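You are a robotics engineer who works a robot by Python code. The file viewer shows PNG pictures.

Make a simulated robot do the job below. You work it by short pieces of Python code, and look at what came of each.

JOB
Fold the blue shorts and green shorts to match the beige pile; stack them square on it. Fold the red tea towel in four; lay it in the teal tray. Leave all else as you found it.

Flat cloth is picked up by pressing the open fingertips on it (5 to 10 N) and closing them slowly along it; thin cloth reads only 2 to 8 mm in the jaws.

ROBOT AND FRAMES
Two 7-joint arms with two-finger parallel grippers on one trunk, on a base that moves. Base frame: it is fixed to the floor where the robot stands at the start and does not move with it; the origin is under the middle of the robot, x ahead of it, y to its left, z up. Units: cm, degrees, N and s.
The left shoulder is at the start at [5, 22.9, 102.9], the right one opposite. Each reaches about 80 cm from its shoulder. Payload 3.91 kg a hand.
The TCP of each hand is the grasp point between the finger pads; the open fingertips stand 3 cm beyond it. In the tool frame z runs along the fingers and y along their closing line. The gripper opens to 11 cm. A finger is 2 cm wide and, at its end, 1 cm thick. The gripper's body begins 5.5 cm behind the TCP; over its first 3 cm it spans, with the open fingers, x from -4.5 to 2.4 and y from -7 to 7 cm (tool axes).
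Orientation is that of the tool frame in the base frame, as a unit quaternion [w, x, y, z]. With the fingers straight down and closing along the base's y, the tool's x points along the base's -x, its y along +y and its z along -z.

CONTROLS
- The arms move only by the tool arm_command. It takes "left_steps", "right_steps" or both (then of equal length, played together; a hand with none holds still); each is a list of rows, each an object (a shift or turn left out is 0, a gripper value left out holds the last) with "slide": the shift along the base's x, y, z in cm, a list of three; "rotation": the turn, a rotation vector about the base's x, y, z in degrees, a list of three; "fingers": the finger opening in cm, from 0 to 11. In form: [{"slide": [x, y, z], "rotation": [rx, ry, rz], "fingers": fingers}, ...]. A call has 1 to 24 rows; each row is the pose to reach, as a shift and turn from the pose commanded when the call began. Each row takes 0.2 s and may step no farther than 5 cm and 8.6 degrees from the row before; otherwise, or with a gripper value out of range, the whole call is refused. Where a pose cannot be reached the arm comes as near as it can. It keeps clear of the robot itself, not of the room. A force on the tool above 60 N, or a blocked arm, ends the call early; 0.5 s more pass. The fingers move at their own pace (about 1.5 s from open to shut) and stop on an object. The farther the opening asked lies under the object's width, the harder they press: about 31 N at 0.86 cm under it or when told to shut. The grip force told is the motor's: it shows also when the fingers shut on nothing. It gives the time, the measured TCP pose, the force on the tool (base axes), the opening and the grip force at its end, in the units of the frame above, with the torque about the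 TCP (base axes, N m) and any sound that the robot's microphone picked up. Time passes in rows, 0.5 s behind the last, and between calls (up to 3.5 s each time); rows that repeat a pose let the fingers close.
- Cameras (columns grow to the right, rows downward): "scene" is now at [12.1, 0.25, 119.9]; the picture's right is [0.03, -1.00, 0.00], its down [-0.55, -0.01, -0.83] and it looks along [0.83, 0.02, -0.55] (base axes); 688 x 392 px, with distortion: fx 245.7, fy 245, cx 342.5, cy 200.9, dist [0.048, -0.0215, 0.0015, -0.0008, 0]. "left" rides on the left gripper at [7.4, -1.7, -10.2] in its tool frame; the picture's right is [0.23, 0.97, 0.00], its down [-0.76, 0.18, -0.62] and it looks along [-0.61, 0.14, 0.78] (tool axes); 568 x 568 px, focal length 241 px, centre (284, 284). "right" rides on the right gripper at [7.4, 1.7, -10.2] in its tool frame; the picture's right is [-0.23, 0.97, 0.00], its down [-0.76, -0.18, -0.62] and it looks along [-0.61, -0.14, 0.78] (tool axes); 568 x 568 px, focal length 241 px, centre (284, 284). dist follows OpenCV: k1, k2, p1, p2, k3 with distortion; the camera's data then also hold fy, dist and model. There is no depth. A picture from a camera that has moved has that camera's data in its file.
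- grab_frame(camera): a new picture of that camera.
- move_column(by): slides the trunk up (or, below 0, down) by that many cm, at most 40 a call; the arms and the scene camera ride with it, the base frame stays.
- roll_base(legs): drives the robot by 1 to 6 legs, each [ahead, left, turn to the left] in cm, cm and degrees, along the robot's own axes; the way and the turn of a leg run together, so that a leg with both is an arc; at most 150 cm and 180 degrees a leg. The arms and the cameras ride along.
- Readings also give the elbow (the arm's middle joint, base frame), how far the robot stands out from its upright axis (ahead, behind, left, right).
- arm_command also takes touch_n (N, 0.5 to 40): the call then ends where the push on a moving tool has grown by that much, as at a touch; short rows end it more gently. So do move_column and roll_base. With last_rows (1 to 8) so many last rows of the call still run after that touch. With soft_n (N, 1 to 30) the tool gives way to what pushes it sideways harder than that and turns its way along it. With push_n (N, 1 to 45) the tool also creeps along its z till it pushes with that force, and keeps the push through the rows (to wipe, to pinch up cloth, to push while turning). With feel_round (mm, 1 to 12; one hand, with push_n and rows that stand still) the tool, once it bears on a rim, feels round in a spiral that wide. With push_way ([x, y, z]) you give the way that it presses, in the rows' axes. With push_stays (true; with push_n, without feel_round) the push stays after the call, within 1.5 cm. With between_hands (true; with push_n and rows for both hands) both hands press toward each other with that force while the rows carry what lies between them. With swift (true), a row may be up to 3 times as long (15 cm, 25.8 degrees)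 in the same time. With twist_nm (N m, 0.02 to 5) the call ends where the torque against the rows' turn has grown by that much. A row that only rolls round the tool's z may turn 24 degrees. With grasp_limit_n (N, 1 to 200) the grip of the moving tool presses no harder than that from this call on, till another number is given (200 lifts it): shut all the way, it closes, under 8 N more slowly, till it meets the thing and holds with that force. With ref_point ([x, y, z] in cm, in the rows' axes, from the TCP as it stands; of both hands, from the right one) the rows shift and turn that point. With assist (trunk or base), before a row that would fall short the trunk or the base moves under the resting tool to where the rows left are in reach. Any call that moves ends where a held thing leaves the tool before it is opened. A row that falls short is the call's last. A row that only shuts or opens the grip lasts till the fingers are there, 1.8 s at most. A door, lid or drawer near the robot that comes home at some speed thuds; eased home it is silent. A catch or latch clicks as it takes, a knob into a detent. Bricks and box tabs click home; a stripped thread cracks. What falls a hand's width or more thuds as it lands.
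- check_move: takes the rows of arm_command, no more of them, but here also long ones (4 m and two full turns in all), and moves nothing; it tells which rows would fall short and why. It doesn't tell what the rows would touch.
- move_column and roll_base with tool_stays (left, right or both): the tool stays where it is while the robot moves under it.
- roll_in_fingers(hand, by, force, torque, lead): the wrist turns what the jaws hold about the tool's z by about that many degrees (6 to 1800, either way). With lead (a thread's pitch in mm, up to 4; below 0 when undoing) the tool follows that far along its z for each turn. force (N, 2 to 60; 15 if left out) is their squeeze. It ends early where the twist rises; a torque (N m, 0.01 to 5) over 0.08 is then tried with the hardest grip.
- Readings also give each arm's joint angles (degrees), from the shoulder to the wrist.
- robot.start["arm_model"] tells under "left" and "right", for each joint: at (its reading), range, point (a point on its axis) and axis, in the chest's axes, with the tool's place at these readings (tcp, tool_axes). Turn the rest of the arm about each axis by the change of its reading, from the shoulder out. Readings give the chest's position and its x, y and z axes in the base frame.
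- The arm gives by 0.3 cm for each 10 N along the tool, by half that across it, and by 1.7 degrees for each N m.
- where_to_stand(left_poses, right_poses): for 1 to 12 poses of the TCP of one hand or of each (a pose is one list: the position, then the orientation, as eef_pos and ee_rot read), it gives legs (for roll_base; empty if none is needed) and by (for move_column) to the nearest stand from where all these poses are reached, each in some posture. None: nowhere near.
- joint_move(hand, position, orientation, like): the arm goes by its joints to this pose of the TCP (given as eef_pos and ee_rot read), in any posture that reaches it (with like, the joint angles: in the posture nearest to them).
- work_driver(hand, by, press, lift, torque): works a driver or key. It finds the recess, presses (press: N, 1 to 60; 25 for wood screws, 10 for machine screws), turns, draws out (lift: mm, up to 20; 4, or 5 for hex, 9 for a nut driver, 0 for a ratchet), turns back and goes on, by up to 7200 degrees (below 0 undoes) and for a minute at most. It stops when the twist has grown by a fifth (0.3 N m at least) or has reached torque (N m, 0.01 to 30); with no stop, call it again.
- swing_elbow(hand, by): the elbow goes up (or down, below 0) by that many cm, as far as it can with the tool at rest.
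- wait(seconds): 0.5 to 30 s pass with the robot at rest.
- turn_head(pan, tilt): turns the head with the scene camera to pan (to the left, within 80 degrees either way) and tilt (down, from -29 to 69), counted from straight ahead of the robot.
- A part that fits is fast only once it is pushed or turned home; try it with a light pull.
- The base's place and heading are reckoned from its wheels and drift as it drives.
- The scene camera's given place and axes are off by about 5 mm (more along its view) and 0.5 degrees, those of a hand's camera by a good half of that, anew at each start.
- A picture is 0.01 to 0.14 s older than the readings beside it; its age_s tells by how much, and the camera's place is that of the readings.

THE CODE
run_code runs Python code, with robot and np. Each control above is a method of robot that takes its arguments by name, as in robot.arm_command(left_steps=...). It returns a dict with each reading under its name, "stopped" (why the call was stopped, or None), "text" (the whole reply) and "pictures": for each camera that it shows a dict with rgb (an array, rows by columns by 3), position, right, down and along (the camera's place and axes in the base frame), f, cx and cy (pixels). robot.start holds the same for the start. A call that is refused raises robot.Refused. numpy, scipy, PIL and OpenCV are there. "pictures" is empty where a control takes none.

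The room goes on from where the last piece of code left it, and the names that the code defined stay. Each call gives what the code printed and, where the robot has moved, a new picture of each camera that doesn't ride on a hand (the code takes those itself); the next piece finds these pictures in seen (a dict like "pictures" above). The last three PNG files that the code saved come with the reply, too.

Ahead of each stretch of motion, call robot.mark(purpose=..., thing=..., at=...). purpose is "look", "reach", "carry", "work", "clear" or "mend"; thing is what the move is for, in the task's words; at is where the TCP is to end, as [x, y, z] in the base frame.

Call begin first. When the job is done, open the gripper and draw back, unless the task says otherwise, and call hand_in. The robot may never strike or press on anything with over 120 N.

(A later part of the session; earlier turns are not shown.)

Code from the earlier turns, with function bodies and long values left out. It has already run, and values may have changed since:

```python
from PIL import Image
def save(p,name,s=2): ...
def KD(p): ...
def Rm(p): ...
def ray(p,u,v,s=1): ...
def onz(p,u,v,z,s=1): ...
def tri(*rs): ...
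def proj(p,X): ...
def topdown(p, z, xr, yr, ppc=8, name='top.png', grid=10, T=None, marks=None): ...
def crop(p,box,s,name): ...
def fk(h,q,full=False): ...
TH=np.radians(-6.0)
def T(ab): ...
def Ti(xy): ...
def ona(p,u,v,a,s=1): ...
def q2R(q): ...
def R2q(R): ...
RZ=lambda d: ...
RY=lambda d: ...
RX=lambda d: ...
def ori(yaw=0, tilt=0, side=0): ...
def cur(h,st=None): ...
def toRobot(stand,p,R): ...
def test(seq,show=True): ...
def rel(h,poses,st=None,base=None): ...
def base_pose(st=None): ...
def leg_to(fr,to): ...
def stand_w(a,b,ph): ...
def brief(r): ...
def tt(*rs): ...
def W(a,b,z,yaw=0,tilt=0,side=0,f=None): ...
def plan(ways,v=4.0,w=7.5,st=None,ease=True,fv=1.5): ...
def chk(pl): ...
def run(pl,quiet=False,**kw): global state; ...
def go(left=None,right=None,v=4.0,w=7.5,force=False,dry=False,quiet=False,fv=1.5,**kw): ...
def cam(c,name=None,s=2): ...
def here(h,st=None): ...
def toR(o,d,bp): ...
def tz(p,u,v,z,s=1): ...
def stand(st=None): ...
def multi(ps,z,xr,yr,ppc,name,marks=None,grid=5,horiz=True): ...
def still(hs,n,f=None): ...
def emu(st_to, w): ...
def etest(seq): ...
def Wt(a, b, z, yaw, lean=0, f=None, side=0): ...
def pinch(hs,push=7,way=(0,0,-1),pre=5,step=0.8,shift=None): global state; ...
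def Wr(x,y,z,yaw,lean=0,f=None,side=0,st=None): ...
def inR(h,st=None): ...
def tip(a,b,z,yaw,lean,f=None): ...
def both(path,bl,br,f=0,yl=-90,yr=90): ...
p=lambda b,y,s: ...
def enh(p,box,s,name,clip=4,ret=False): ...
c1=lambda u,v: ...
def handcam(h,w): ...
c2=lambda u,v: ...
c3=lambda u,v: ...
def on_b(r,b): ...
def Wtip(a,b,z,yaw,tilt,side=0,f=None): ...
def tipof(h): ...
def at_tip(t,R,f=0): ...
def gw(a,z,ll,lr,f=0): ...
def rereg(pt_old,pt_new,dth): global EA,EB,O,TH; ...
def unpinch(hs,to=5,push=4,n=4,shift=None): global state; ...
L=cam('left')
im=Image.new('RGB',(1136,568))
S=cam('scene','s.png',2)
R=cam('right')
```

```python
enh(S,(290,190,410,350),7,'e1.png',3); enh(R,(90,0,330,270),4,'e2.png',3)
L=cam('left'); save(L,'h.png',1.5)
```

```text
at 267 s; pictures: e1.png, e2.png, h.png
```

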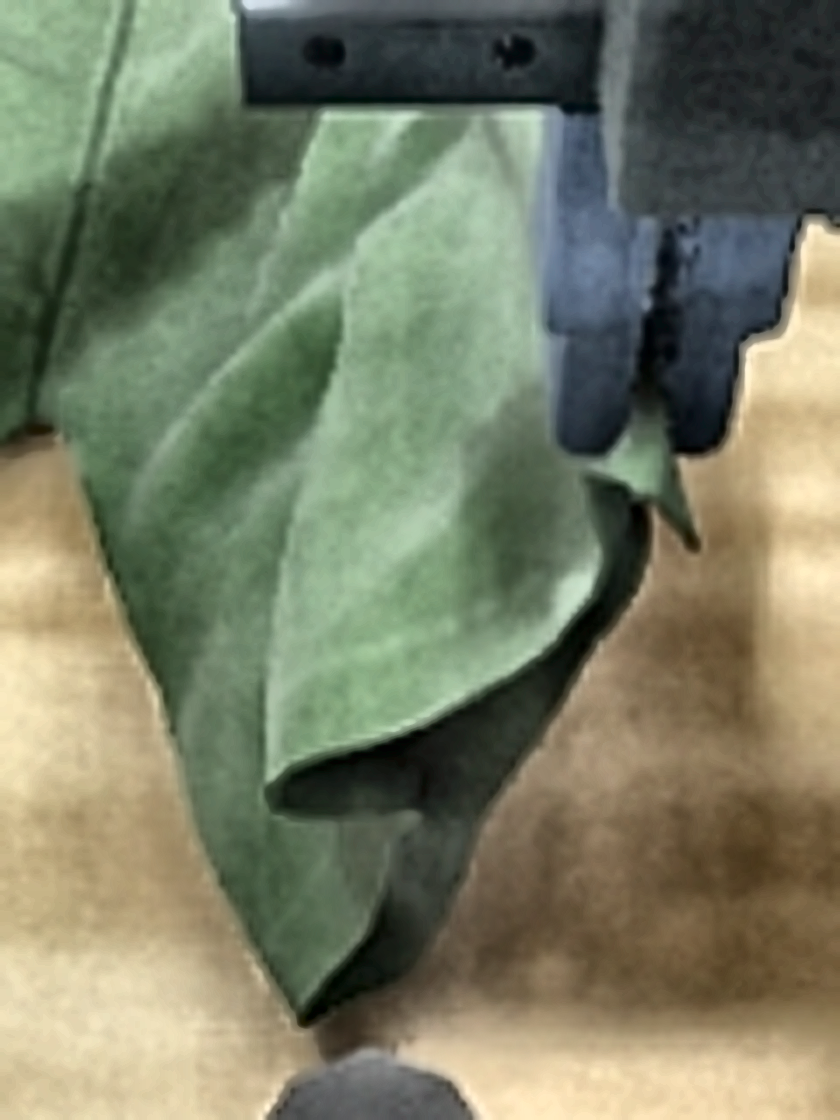

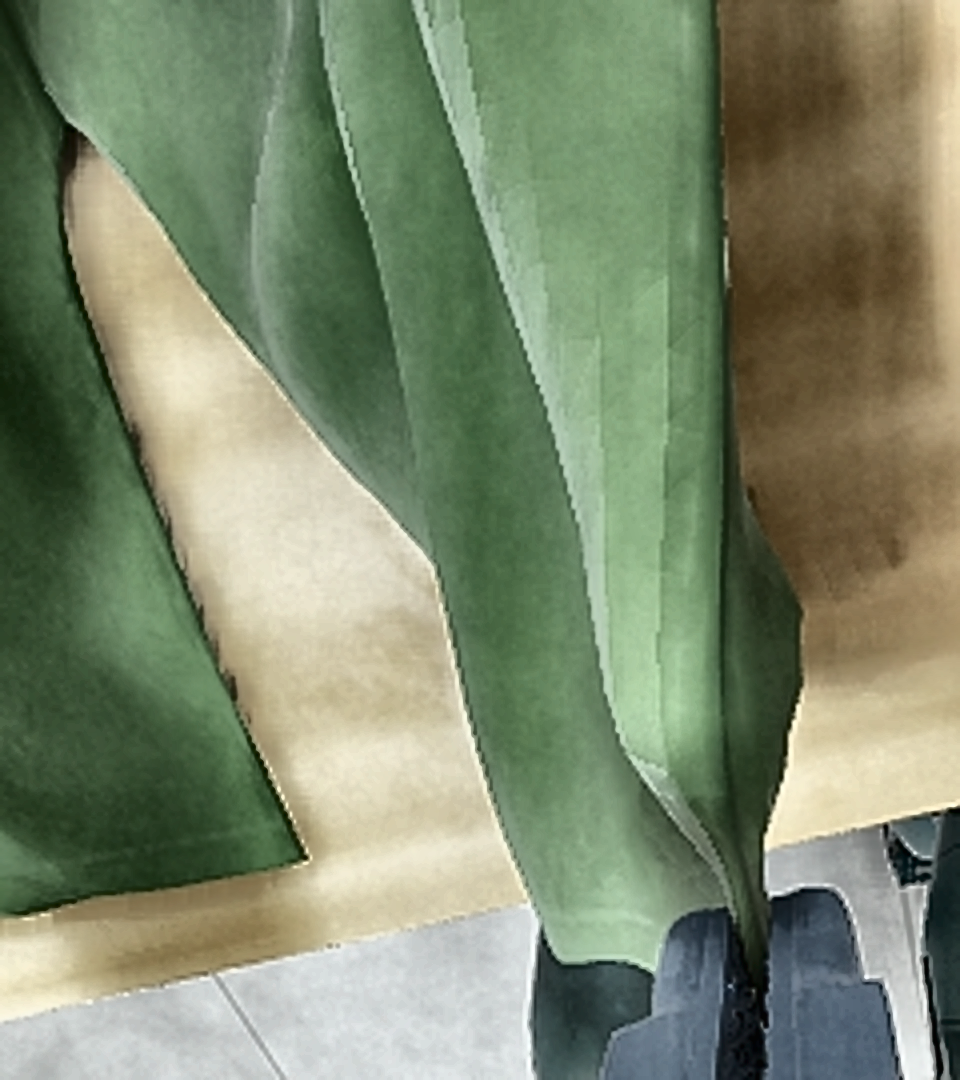

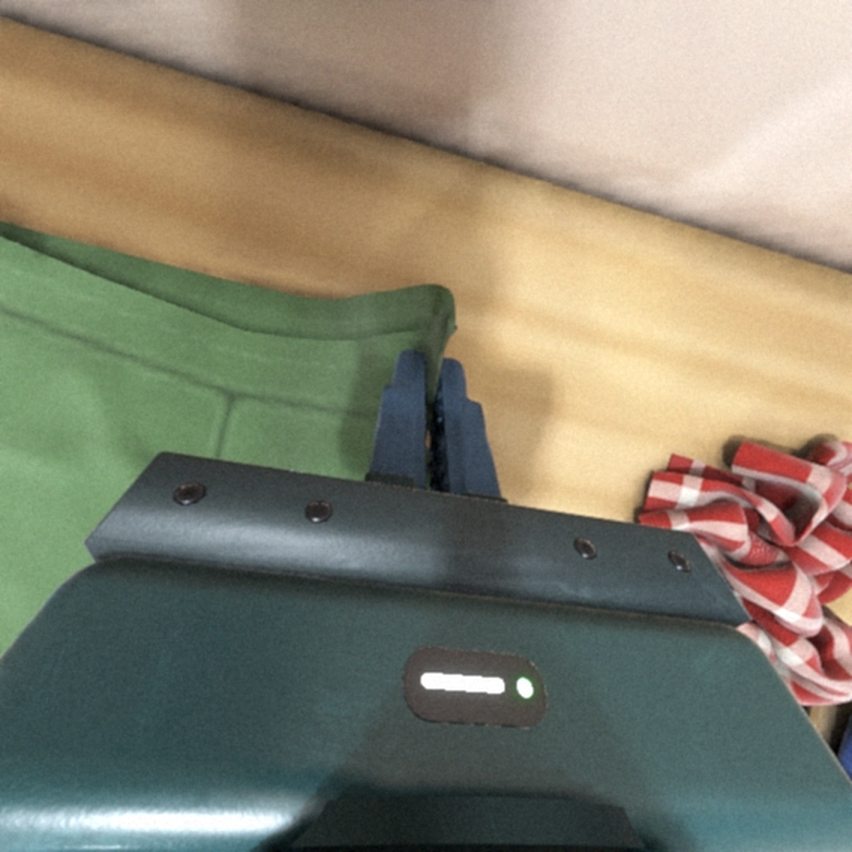

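```python
robot.mark(purpose='mend',thing='green shorts',at=[*T([5,78]),104])
go(left=[W(43.3,69.6,89.6,0,35,0,0),W(43.0,70,89.6,0,35,0,0)],right=[W(5.2,71,105,0,0,0,0),W(5.2,79,104.3,0,0,0,0)],v=3.0)
S=cam('scene','s.png',2); R=cam('right'); save(R,'h.png',1.5)
print(tipof('left'),tipof('right'))
```

```text
stopped None; time 268.8; robot x, y, heading [39.31, 48.34, -3.8]; chest position [39.49, 48.13, 105.06]; stands out [69.0, 30.0, 30.0, 30.0]; 
left ab z [43.  70.  89.6] F [-1.3, 0.8, 0.9] gap 0.47 grip 27.0 q [94.6, 1.5, -98.7, 55.8, -111.8, 66.1, 60.9] elb [ 13.  93. 107.]
right ab z [  5.3  79.1 104.2] F [2.0, -0.6, -1.2] gap 0.4 grip 30.2 q [126.2, 2.0, -88.7, 98.3, -53.6, 87.5, 96.0] elb [  7.  49. 123.]
  > left joints allow a turn about the tool's z of: [230.0, -130.0]
  > right joints allow a turn about the tool's z of: [100.0, -280.0]
[44.76644023 70.05084481 87.19731648] [  5.29226645  79.05219806 101.24003003]
at 270 s; pictures: scene, s.png, h.png
```

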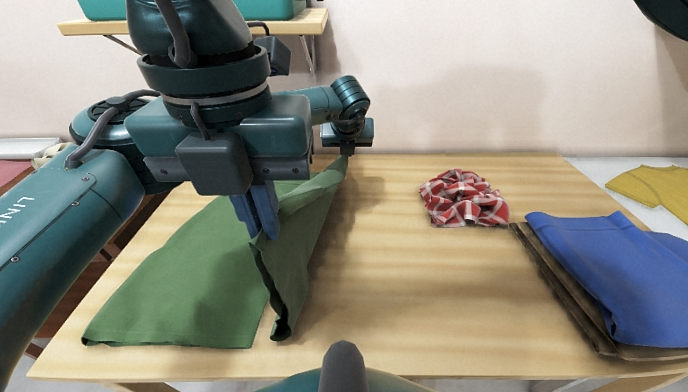

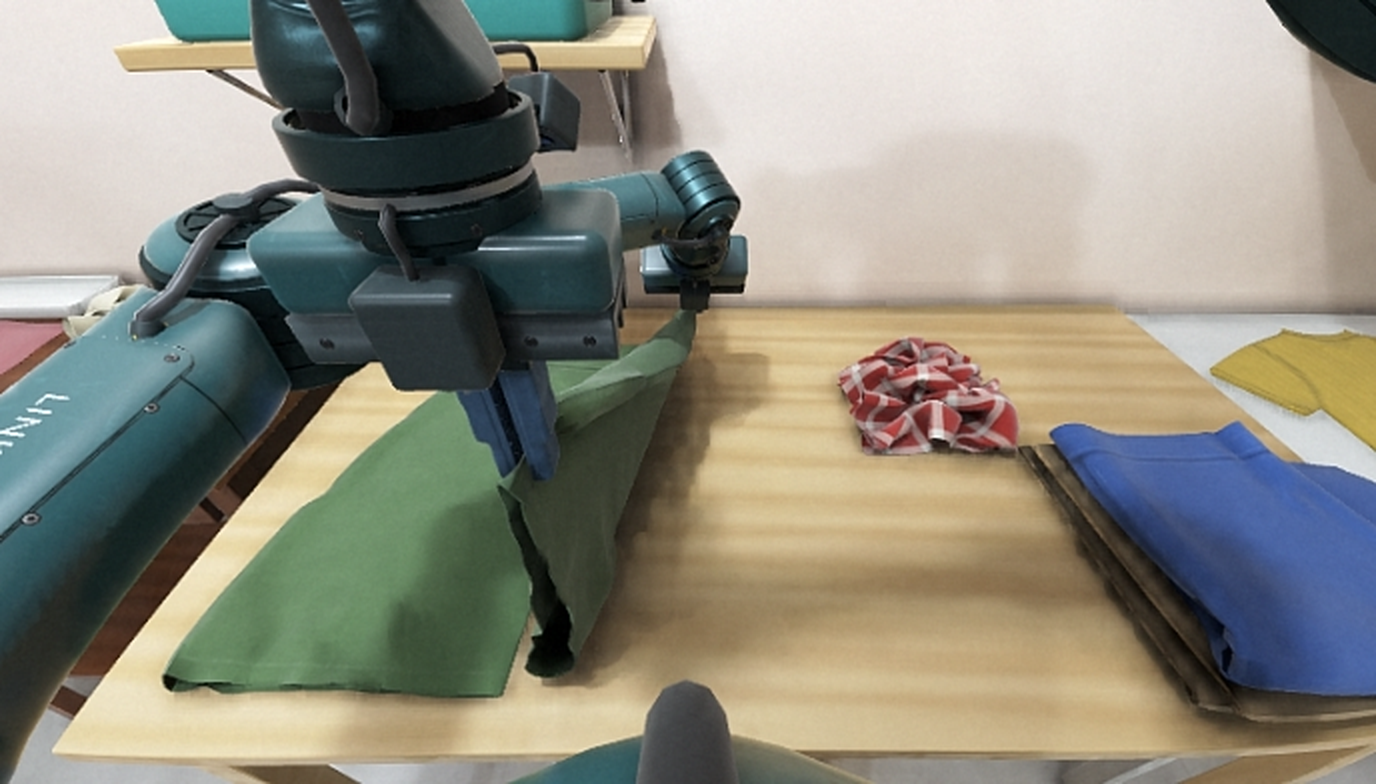

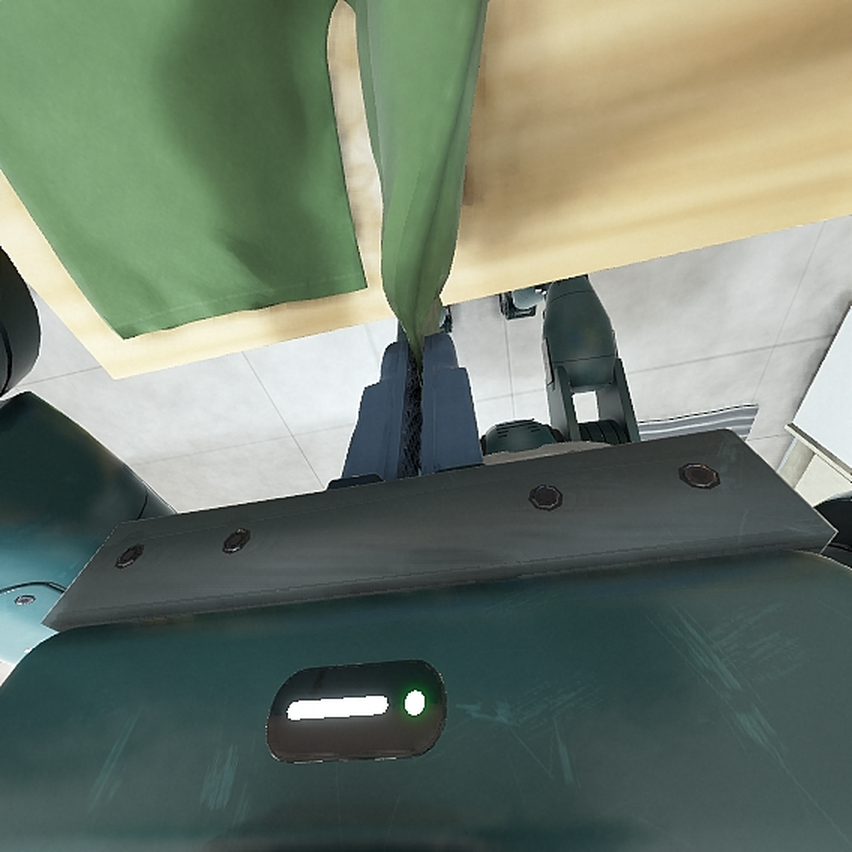

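```python
enh(S,(230,140,380,350),5,'e1.png',3)
robot.mark(purpose='mend',thing='green shorts',at=[*T([5.2,56.5]),87])
pathR=[W(5.2,81-24.3*np.sin(np.radians(t)),78+3+24.3*np.cos(np.radians(t))*0.97,0,0,0,0) for t in (25,45,62,76)]
pathL=[W(43.2,69.6,89.6,0,35,0,0),W(43.6,68.5,89,0,35,0,0),W(44.0,67,87.8,0,35,0,0),W(44.2,66,86.3,0,35,0,0)]
for p in pathR: print(np.r_[Ti(p[0]),p[0][2]].round(1))
go(left=pathL,right=pathR,v=3.0)
S=cam('scene','s.png',2); R=cam('right'); L=cam('left')
im=Image.new('RGB',(1136,568)); im.paste(Image.fromarray(L['rgb']),(0,0)); im.paste(Image.fromarray(R['rgb']),(568,0)); im.save('h.png')
print(tipof('left'),tipof('right'))
```

```text
[  5.2  70.7 102.4]
[ 5.2 63.8 97.7]
[ 5.2 59.5 92.1]
[ 5.2 57.4 86.7]
stopped None; time 272.5; robot x, y, heading [39.31, 48.34, -3.8]; chest position [39.48, 48.14, 104.97]; stands out [70.0, 30.0, 30.0, 50.0]; 
left ab z [44.2 66.  86.3] F [-0.9, 0.7, 0.0] gap 0.47 grip 27.0 q [90.0, -9.2, -99.1, 40.1, -112.1, 62.2, 57.3] elb [ 12.  87. 105.]
right ab z [ 5.1 57.3 86.7] F [1.0, -0.1, -0.5] gap 0.4 grip 29.5 q [110.9, 43.9, -109.3, 139.2, -83.2, 75.6, 91.9] elb [  4.  28. 113.]
  > left joints allow a turn about the tool's z of: [230.0, -120.0]
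  > right joints allow a turn about the tool's z of: [80.0, -260.0]
[45.93173847 65.99300661 83.81787038] [ 5.11947801 57.36749968 83.69007808]
at 273 s; pictures: scene, e1.png, s.png, h.png
```

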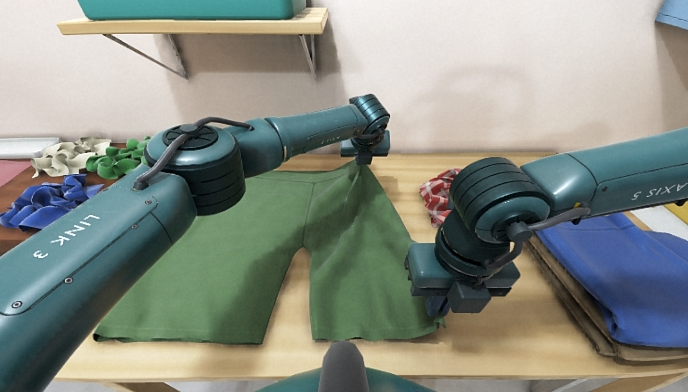

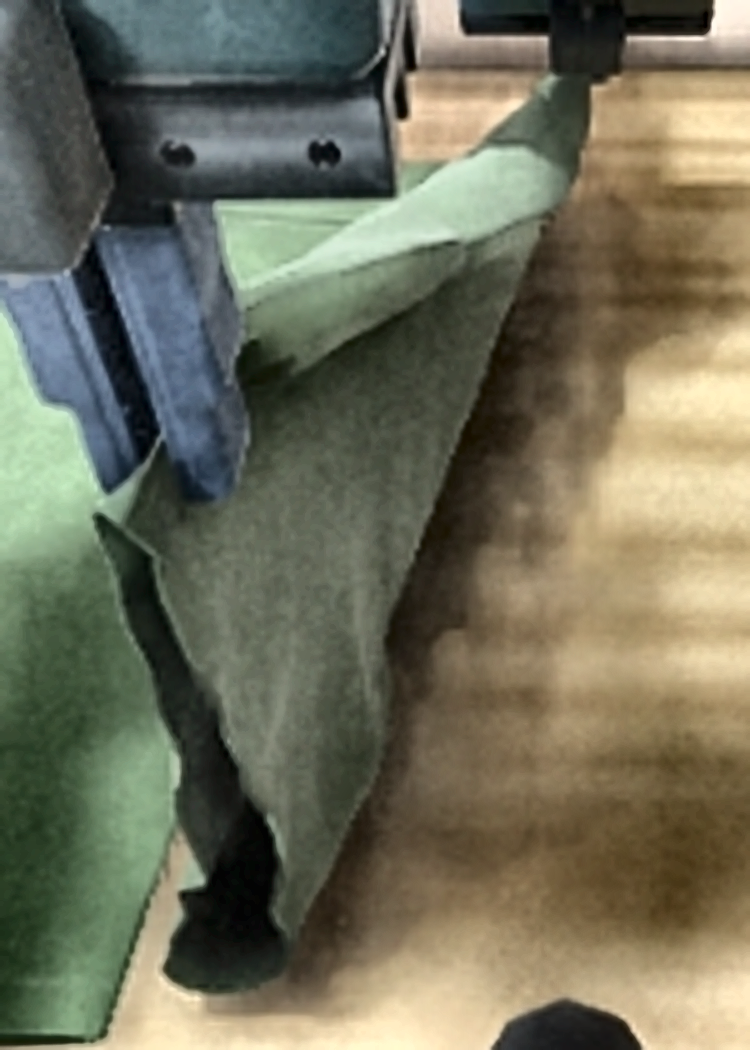

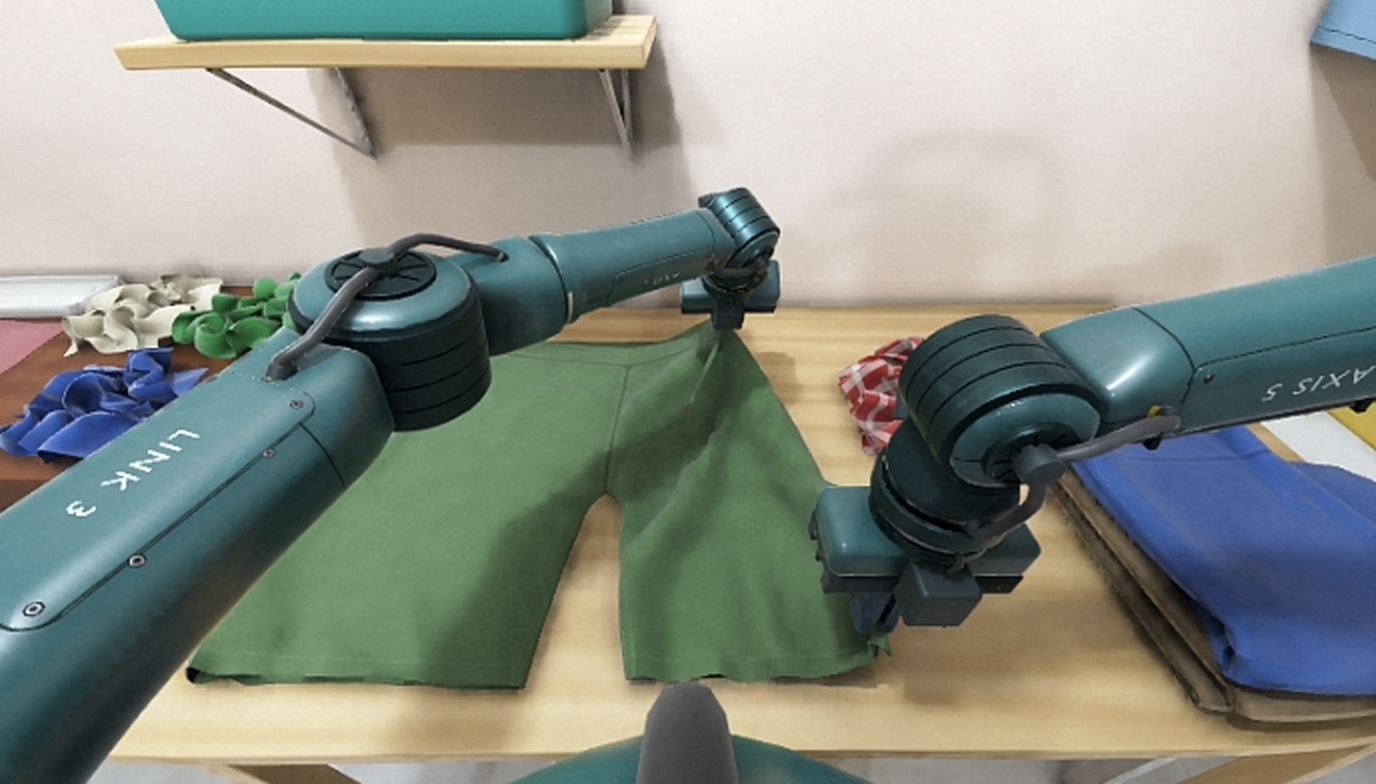

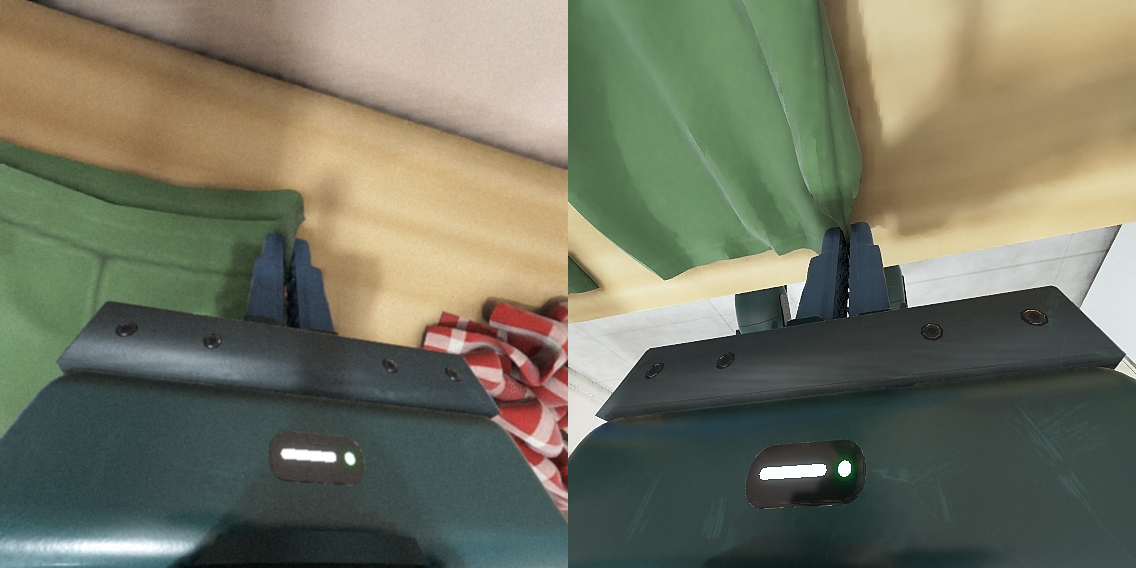

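```python
multi([S,R],80,(-5,60),(45,120),8,'m.png')
enh(R,(60,0,360,290),3,'e2.png',3); enh(S,(290,145,450,350),5,'e1.png',3)
```

```text
at 273 s; pictures: m.png, e2.png, e1.png
```

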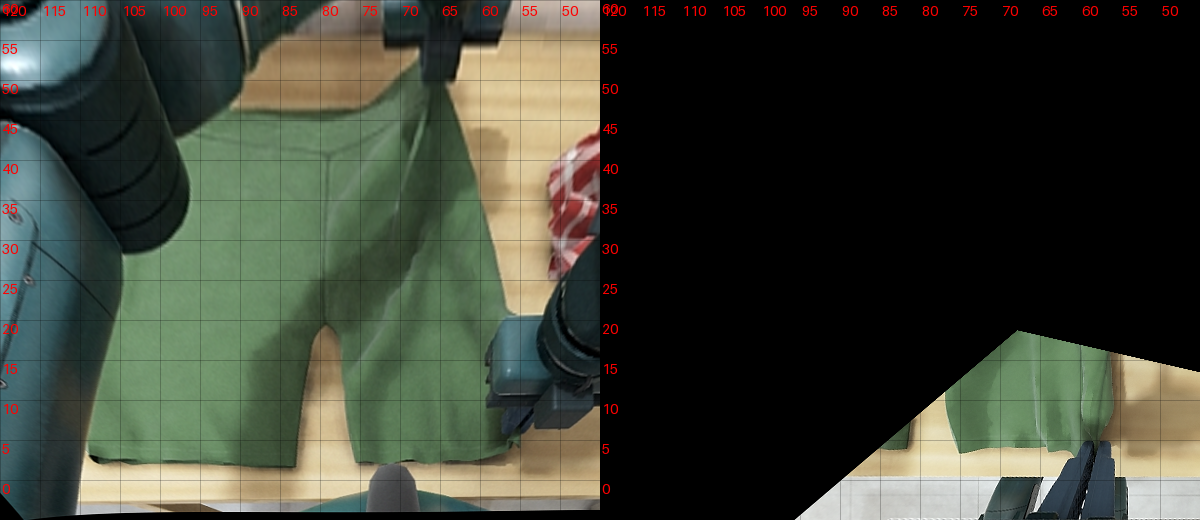

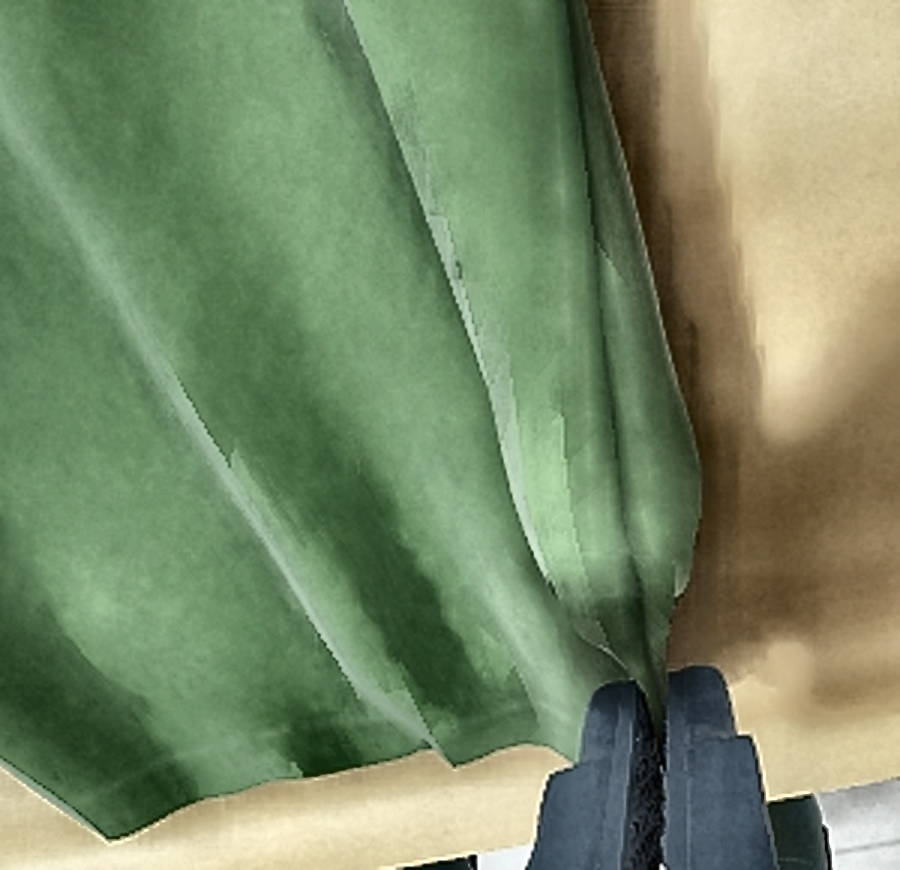

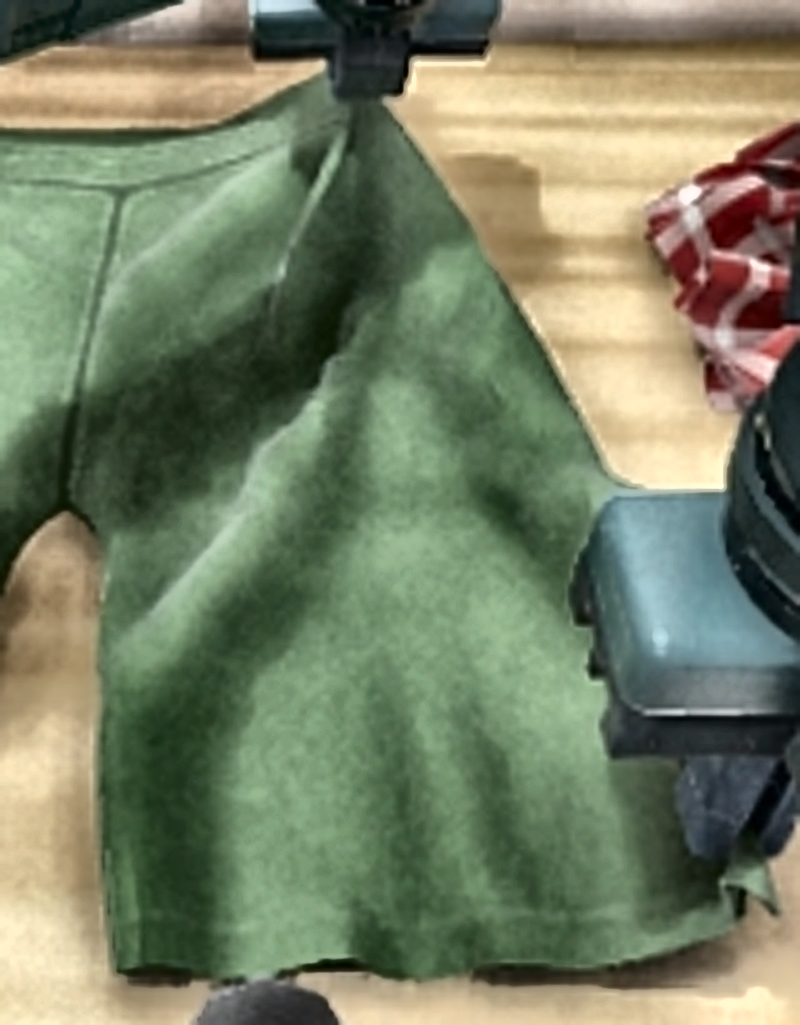

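```python
robot.mark(purpose='mend',thing='green shorts',at=[*T([5.0,53.6]),81.6])
go(left=[W(44.2,63.6,85.8,0,35,0,0),W(44.2,62.8,84,0,35,0,0),W(44.2,63.2,81.7,0,35,0,0)],right=[W(5.0,54.3,86,0,0,0,0),W(5.0,53.1,84,0,0,0,0),W(5.0,53.6,81.7,0,0,0,0)],v=1.5)
S=cam('scene','s.png',2); R=cam('right'); L=cam('left')
multi([S,R],78.5,(-5,60),(40,120),8,'m.png')
im=Image.new('RGB',(1136,568)); im.paste(Image.fromarray(L['rgb']),(0,0)); im.paste(Image.fromarray(R['rgb']),(568,0)); im.save('h.png')
```

```text
stopped None; time 274.6; robot x, y, heading [39.31, 48.34, -3.8]; chest position [39.48, 48.13, 104.97]; stands out [70.0, 30.0, 30.0, 53.0]; 
left ab z [44.3 63.2 81.8] F [0.0, 0.0, 0.9] gap 0.47 grip 27.2 q [83.7, -20.2, -99.8, 21.8, -112.0, 57.5, 51.4] elb [ 10.  81. 102.]
right ab z [ 5.  53.6 81.8] F [0.7, -0.3, 0.5] gap 0.4 grip 29.4 q [104.5, 51.8, -116.1, 141.3, -96.2, 74.1, 89.0] elb [  2.  25. 109.]
  > left joints allow a turn about the tool's z of: [220.0, -120.0]
  > right joints allow a turn about the tool's z of: [80.0, -260.0]
at 275 s; pictures: scene, s.png, m.png, h.png
```

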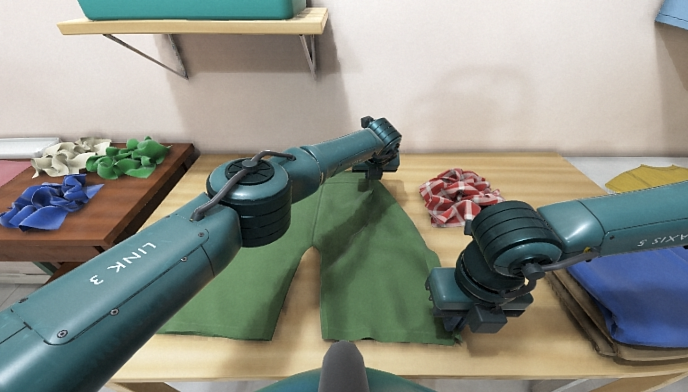

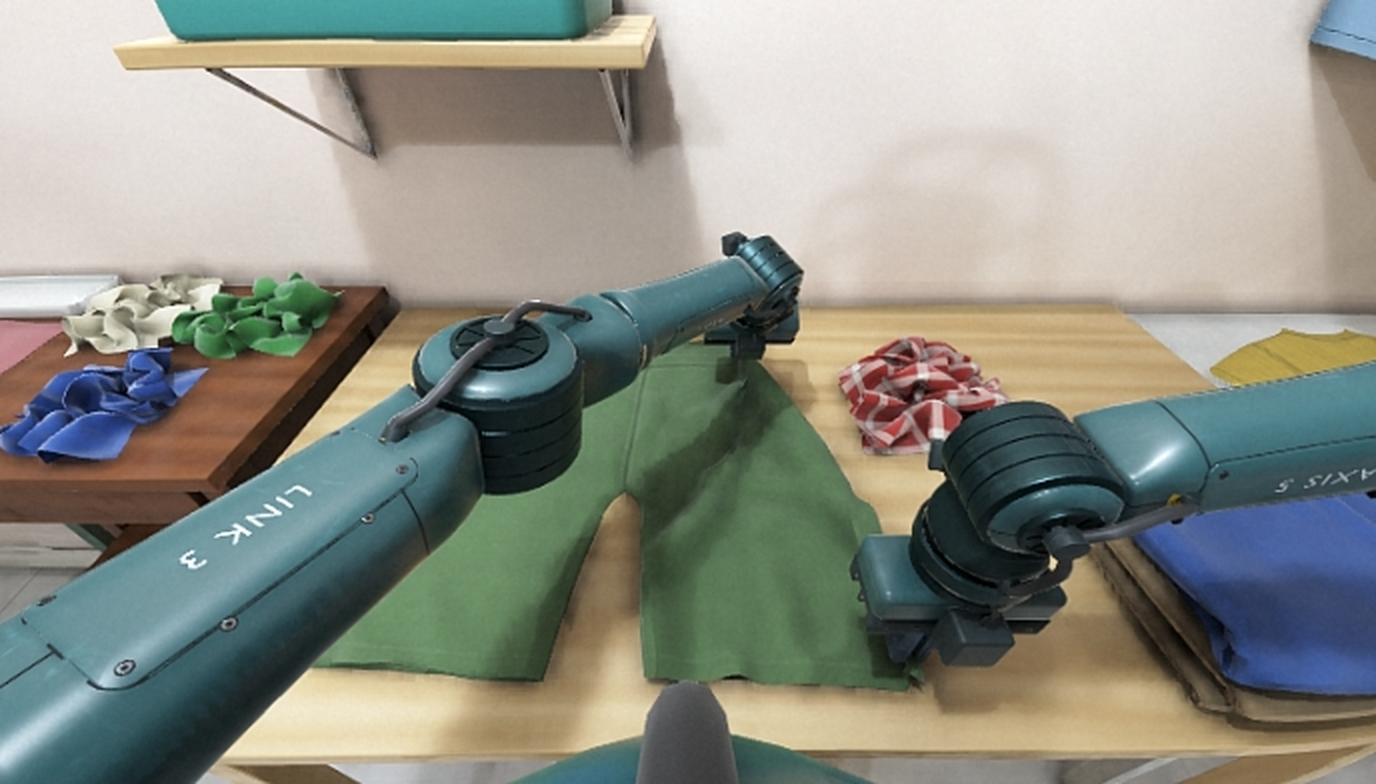

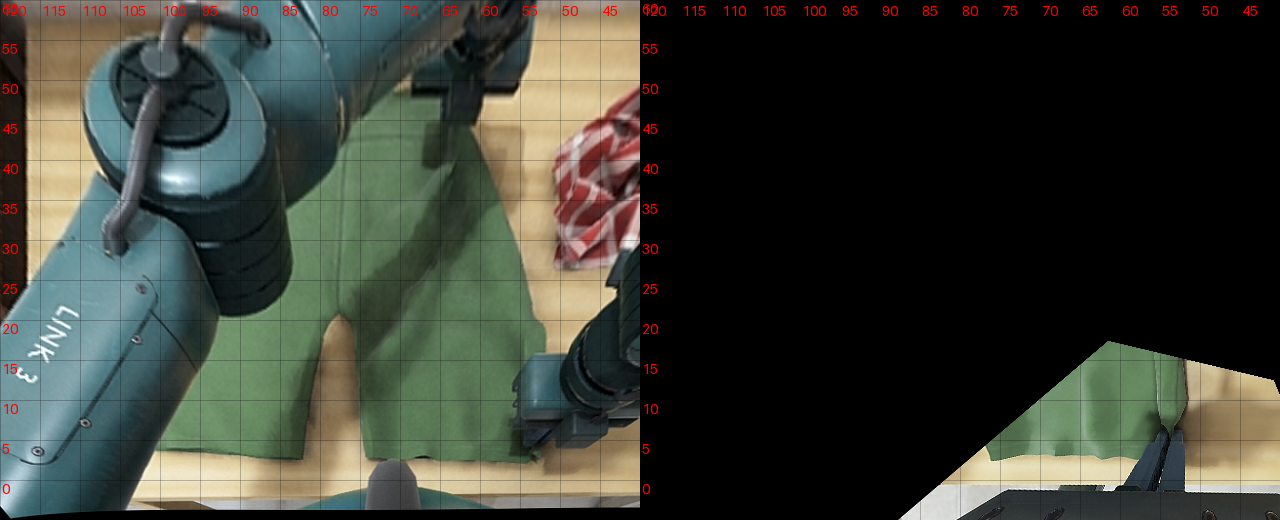

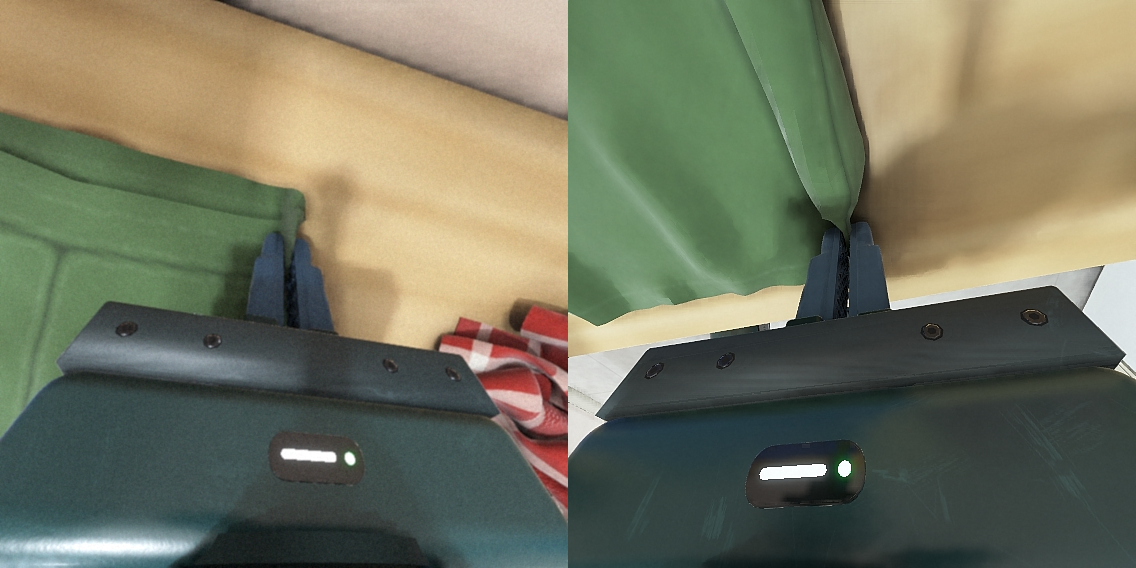

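```python
robot.mark(purpose='clear',thing='green shorts',at=[*T([5.0,51.5]),88])
unpinch(['left','right'],to=5,push=4,shift={'left':(0,-2.2),'right':(0,-2.2)})
l=here('left'); r=here('right')
go(left=[W(l[0]-0.5,l[1]+0.3,86,0,35,0,5),W(l[0]-3,l[1]+4,91,0,35,0,5)],right=[W(r[0],r[1],86,0,0,0,5),W(r[0]+3,r[1]+1,92,0,5,0,5)],v=3)
S=cam('scene','s.png',2); R=cam('right'); L=cam('left')
multi([S,L,R],78.3,(-5,60),(40,120),6,'m.png')
im=Image.new('RGB',(1136,568)); im.paste(Image.fromarray(L['rgb']),(0,0)); im.paste(Image.fromarray(R['rgb']),(568,0)); im.save('h.png')
```

```text
stopped None; time 275.4; robot x, y, heading [39.31, 48.34, -3.8]; chest position [39.48, 48.13, 104.96]; stands out [70.0, 30.0, 30.0, 54.0]; 
left ab z [44.1 62.3 81.7] F [0.3, 0.3, 0.9] gap 2.73 grip 0.3 q [82.9, -24.2, -99.3, 15.1, -111.3, 56.8, 48.5] elb [  9.  79. 101.]
right ab z [ 5.  52.4 81.8] F [0.5, 0.0, -0.3] gap 2.73 grip 0.0 q [104.8, 54.9, -116.7, 141.9, -96.6, 74.5, 86.4] elb [  1.  24. 109.]
  > left hand out of reach, approached as far as the arm can: row 2 (row 2: joint 2 at its end (1 is at the shoulder); short by 0.2 cm and 0.0 degrees)
  > left joints allow a turn about the tool's z of: [210.0, -120.0]
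  > right joints allow a turn about the tool's z of: [80.0, -260.0]
stopped None; time 276.8; robot x, y, heading [39.31, 48.34, -3.8]; chest position [39.47, 48.14, 104.88]; stands out [67.0, 30.0, 30.0, 53.0]; 
left ab z [41.2 66.2 91. ] F [0.5, 0.5, 0.9] gap 5.02 grip 0.0 q [95.0, -2.8, -95.9, 55.5, -113.5, 70.0, 63.8] elb [ 12.  91. 107.]
right ab z [ 8.  53.4 92. ] F [0.1, -0.5, -0.1] gap 5.05 grip 0.1 q [118.1, 54.0, -105.2, 137.7, -78.0, 82.7, 81.6] elb [ -0.  24. 114.]
  > left joints allow a turn about the tool's z of: [230.0, -130.0]
  > right joints allow a turn about the tool's z of: [90.0, -250.0]
at 277 s; pictures: scene, s.png, m.png, h.png
```

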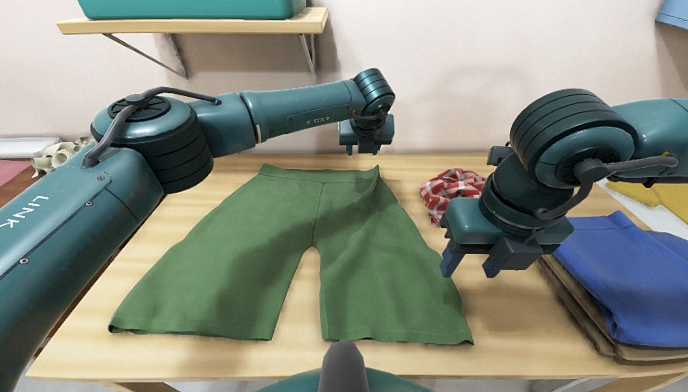

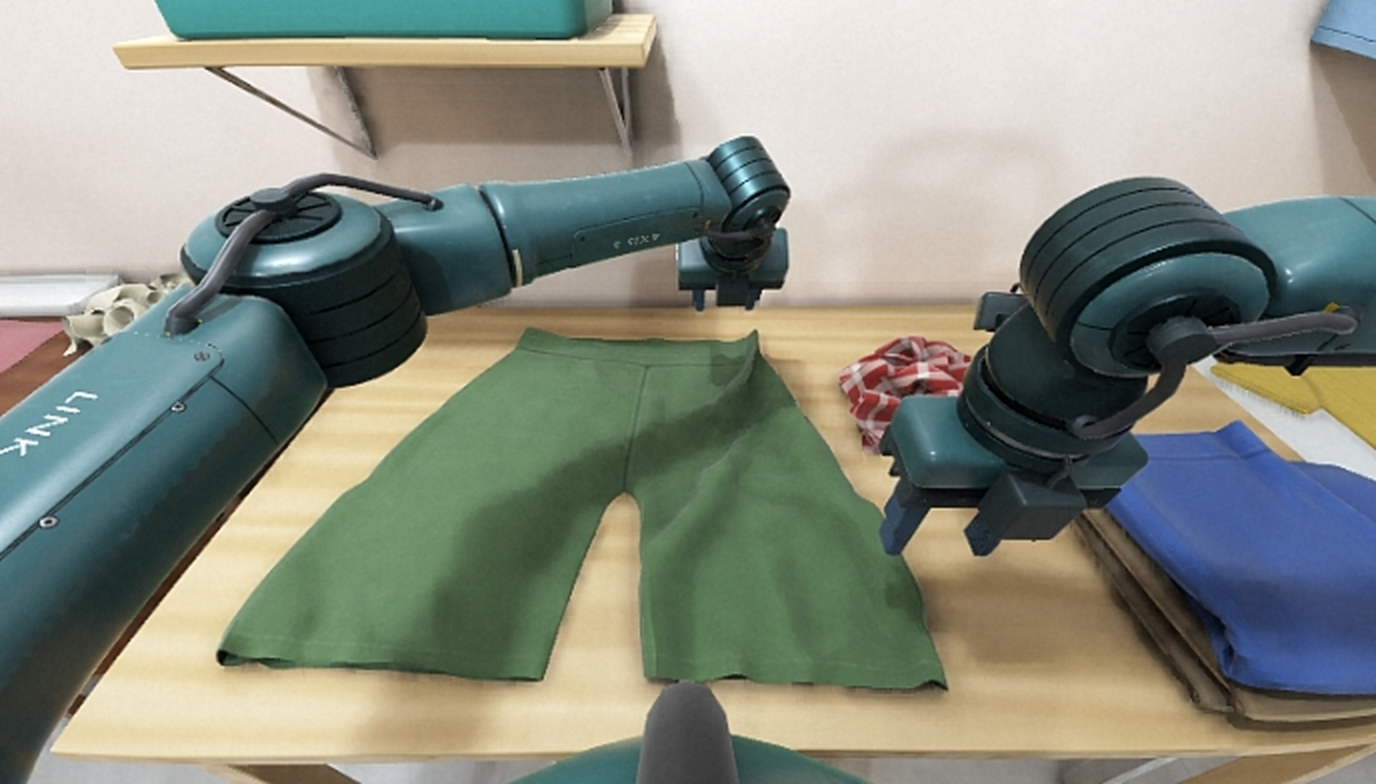

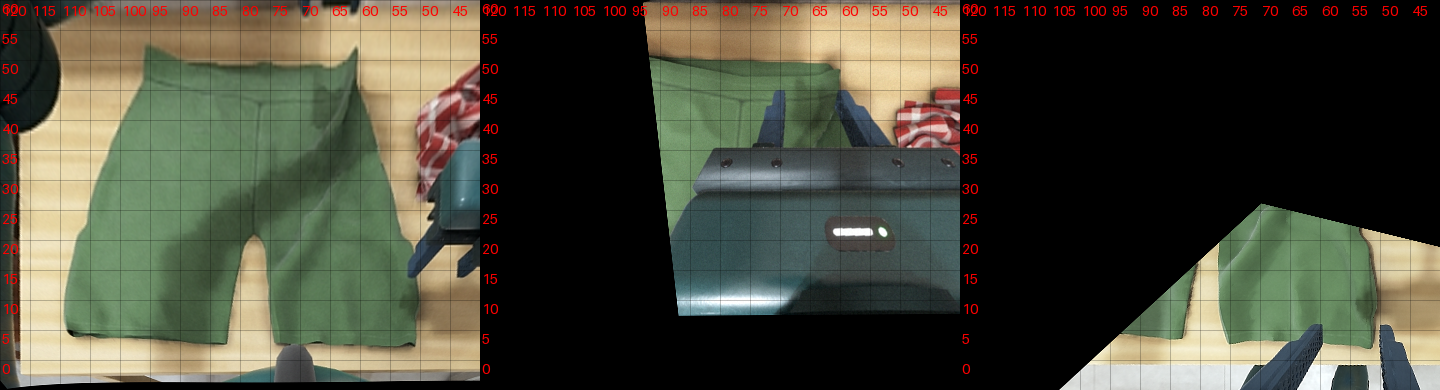

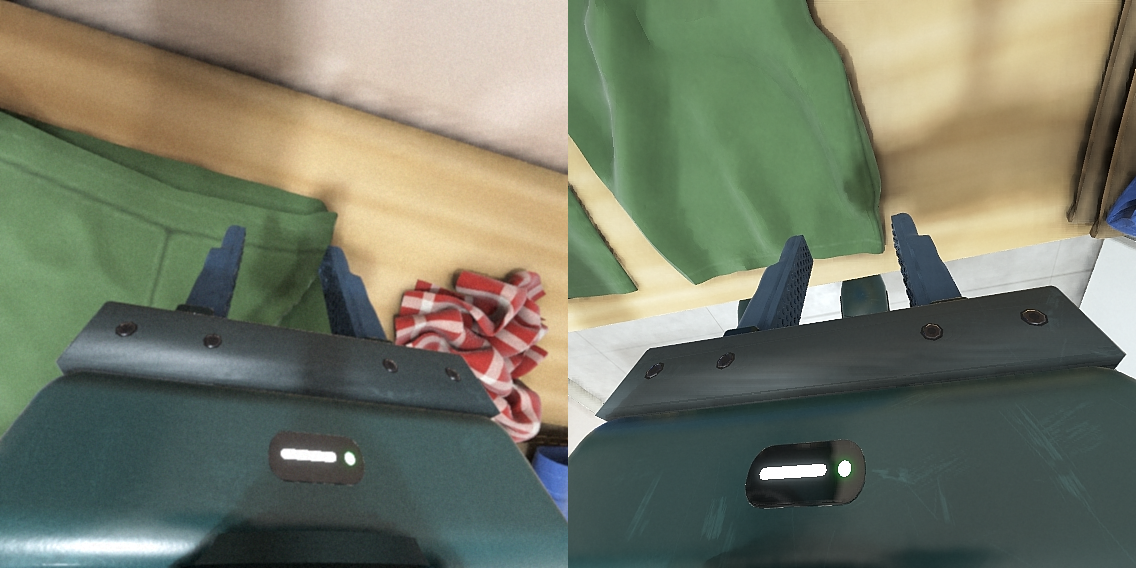

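```python
S_flat=S
multi([S],78.3,(-5,60),(45,120),12,'m.png')
db=27
for nm,Lp,Rp,d in [('hover',W(43.5,95.5-db,86,0,35,0,4),W(8.5,107.5-db,86,0,0,0,4),db),('down',W(43.5,95.5-db,81,0,35,0,4),W(8.5,107.5-db,81,0,0,0,4),db),('lift',W(43.5,92-db,87.5,0,42,0,4),W(8,96-db,95,0,0,0,4),db)]:
    print(nm); go(left=[Lp],right=[Rp],dry=True)
for side in (25,-25):
    p,Rr,f=W(6,54,82,0,0,side,0); print(side,(RZ(-np.degrees(TH))*Rr).apply([0,0,1]).round(2))
```

```text
hover
CHECK 8 every row is in reach
down
CHECK 9 every row is in reach
lift
CHECK 5 every row is in reach
25 [ 0.    0.42 -0.91]
-25 [ 0.   -0.42 -0.91]
at 277 s; pictures: scene, m.png
```

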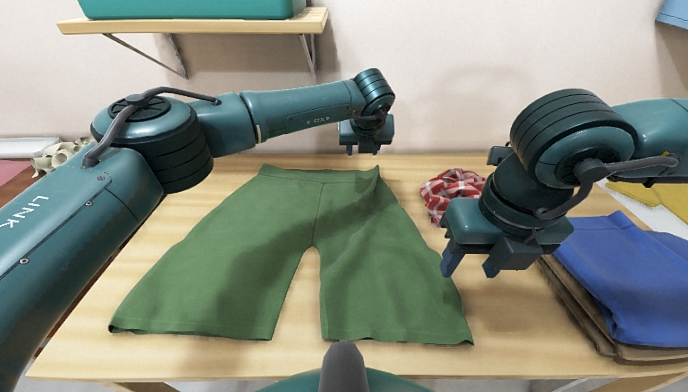

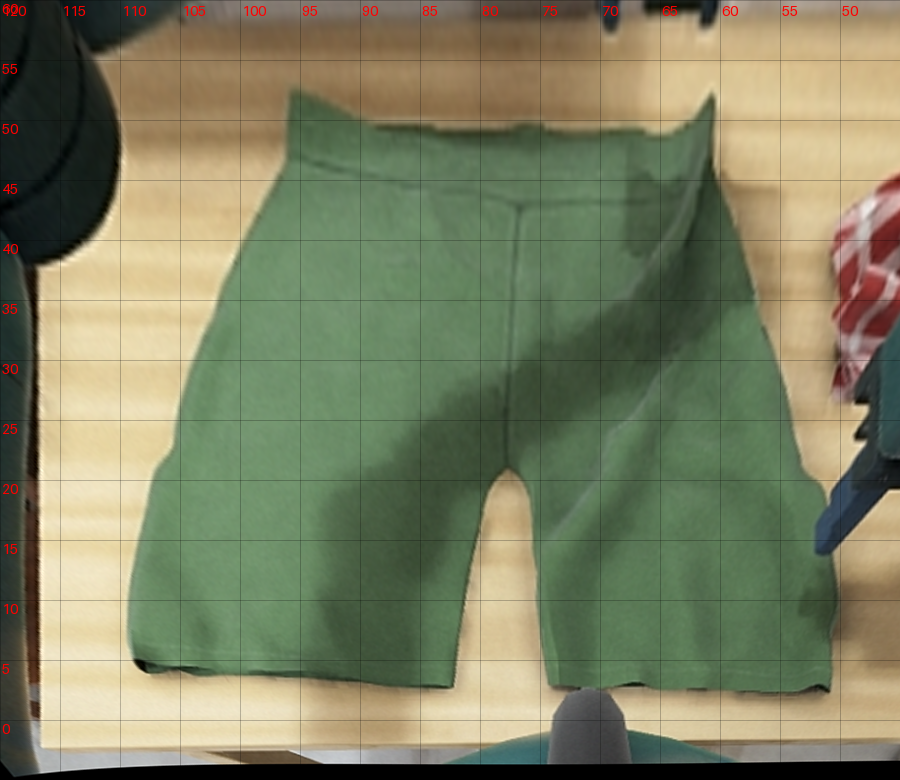

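```python
robot.mark(purpose='reach',thing='green shorts',at=[*T([8.5,108]),86])
go(left=[W(44.0,95.6-db,87,0,35,0,4.4)],right=[W(8.5,108-db,86.5,0,0,0,4.4)],v=4,quiet=True)
s0=stand()
state=robot.roll_base(legs=[leg_to(base_pose(),stand_w(s0[0],s0[1]+db,0.2))]); brief(state); print(stand())
S=cam('scene','s.png',2); R=cam('right'); L=cam('left')
multi([S,L,R],78.5,(-5,60),(70,120),8,'m.png',marks=[tipof('left')[:2],tipof('right')[:2]])
im=Image.new('RGB',(1136,568)); im.paste(Image.fromarray(L['rgb']),(0,0)); im.paste(Image.fromarray(R['rgb']),(568,0)); im.save('h.png')
print(tipof('left'),tipof('right'))
```

```text
stopped stopped in leg 1: the robot was blocked (the scanner: something stands in the base's way); the commanded pose is now the measured one; time 285.8; robot x, y, heading [41.04, 71.52, -3.3]; chest position [40.99, 71.52, 104.94]; stands out [70.0, 30.0, 30.0, 30.0]; 
left ab z [43.9 92.3 87. ] F [0.2, 0.2, 0.8] gap 4.43 grip 0.0 q [90.5, -2.9, -97.1, 48.3, -114.3, 64.2, 58.7] elb [ 12. 114. 105.]
right ab z [  8.3 104.6  86.5] F [0.3, -0.3, -0.2] gap 4.43 grip 0.0 q [104.8, -3.4, -101.4, 99.9, -77.3, 75.8, 100.5] elb [ 12.  76. 112.]
  > stops so far: 1
  > stopped in leg 1: the robot was blocked (the scanner: something stands in the base's way); the commanded pose is now the measured one
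[-23.25866992  94.35966753   0.7       ]
[45.62340408 92.28067695 84.57439079] [  8.32704038 104.58149095  83.46003003]
at 286 s; pictures: scene, s.png, m.png, h.png
```

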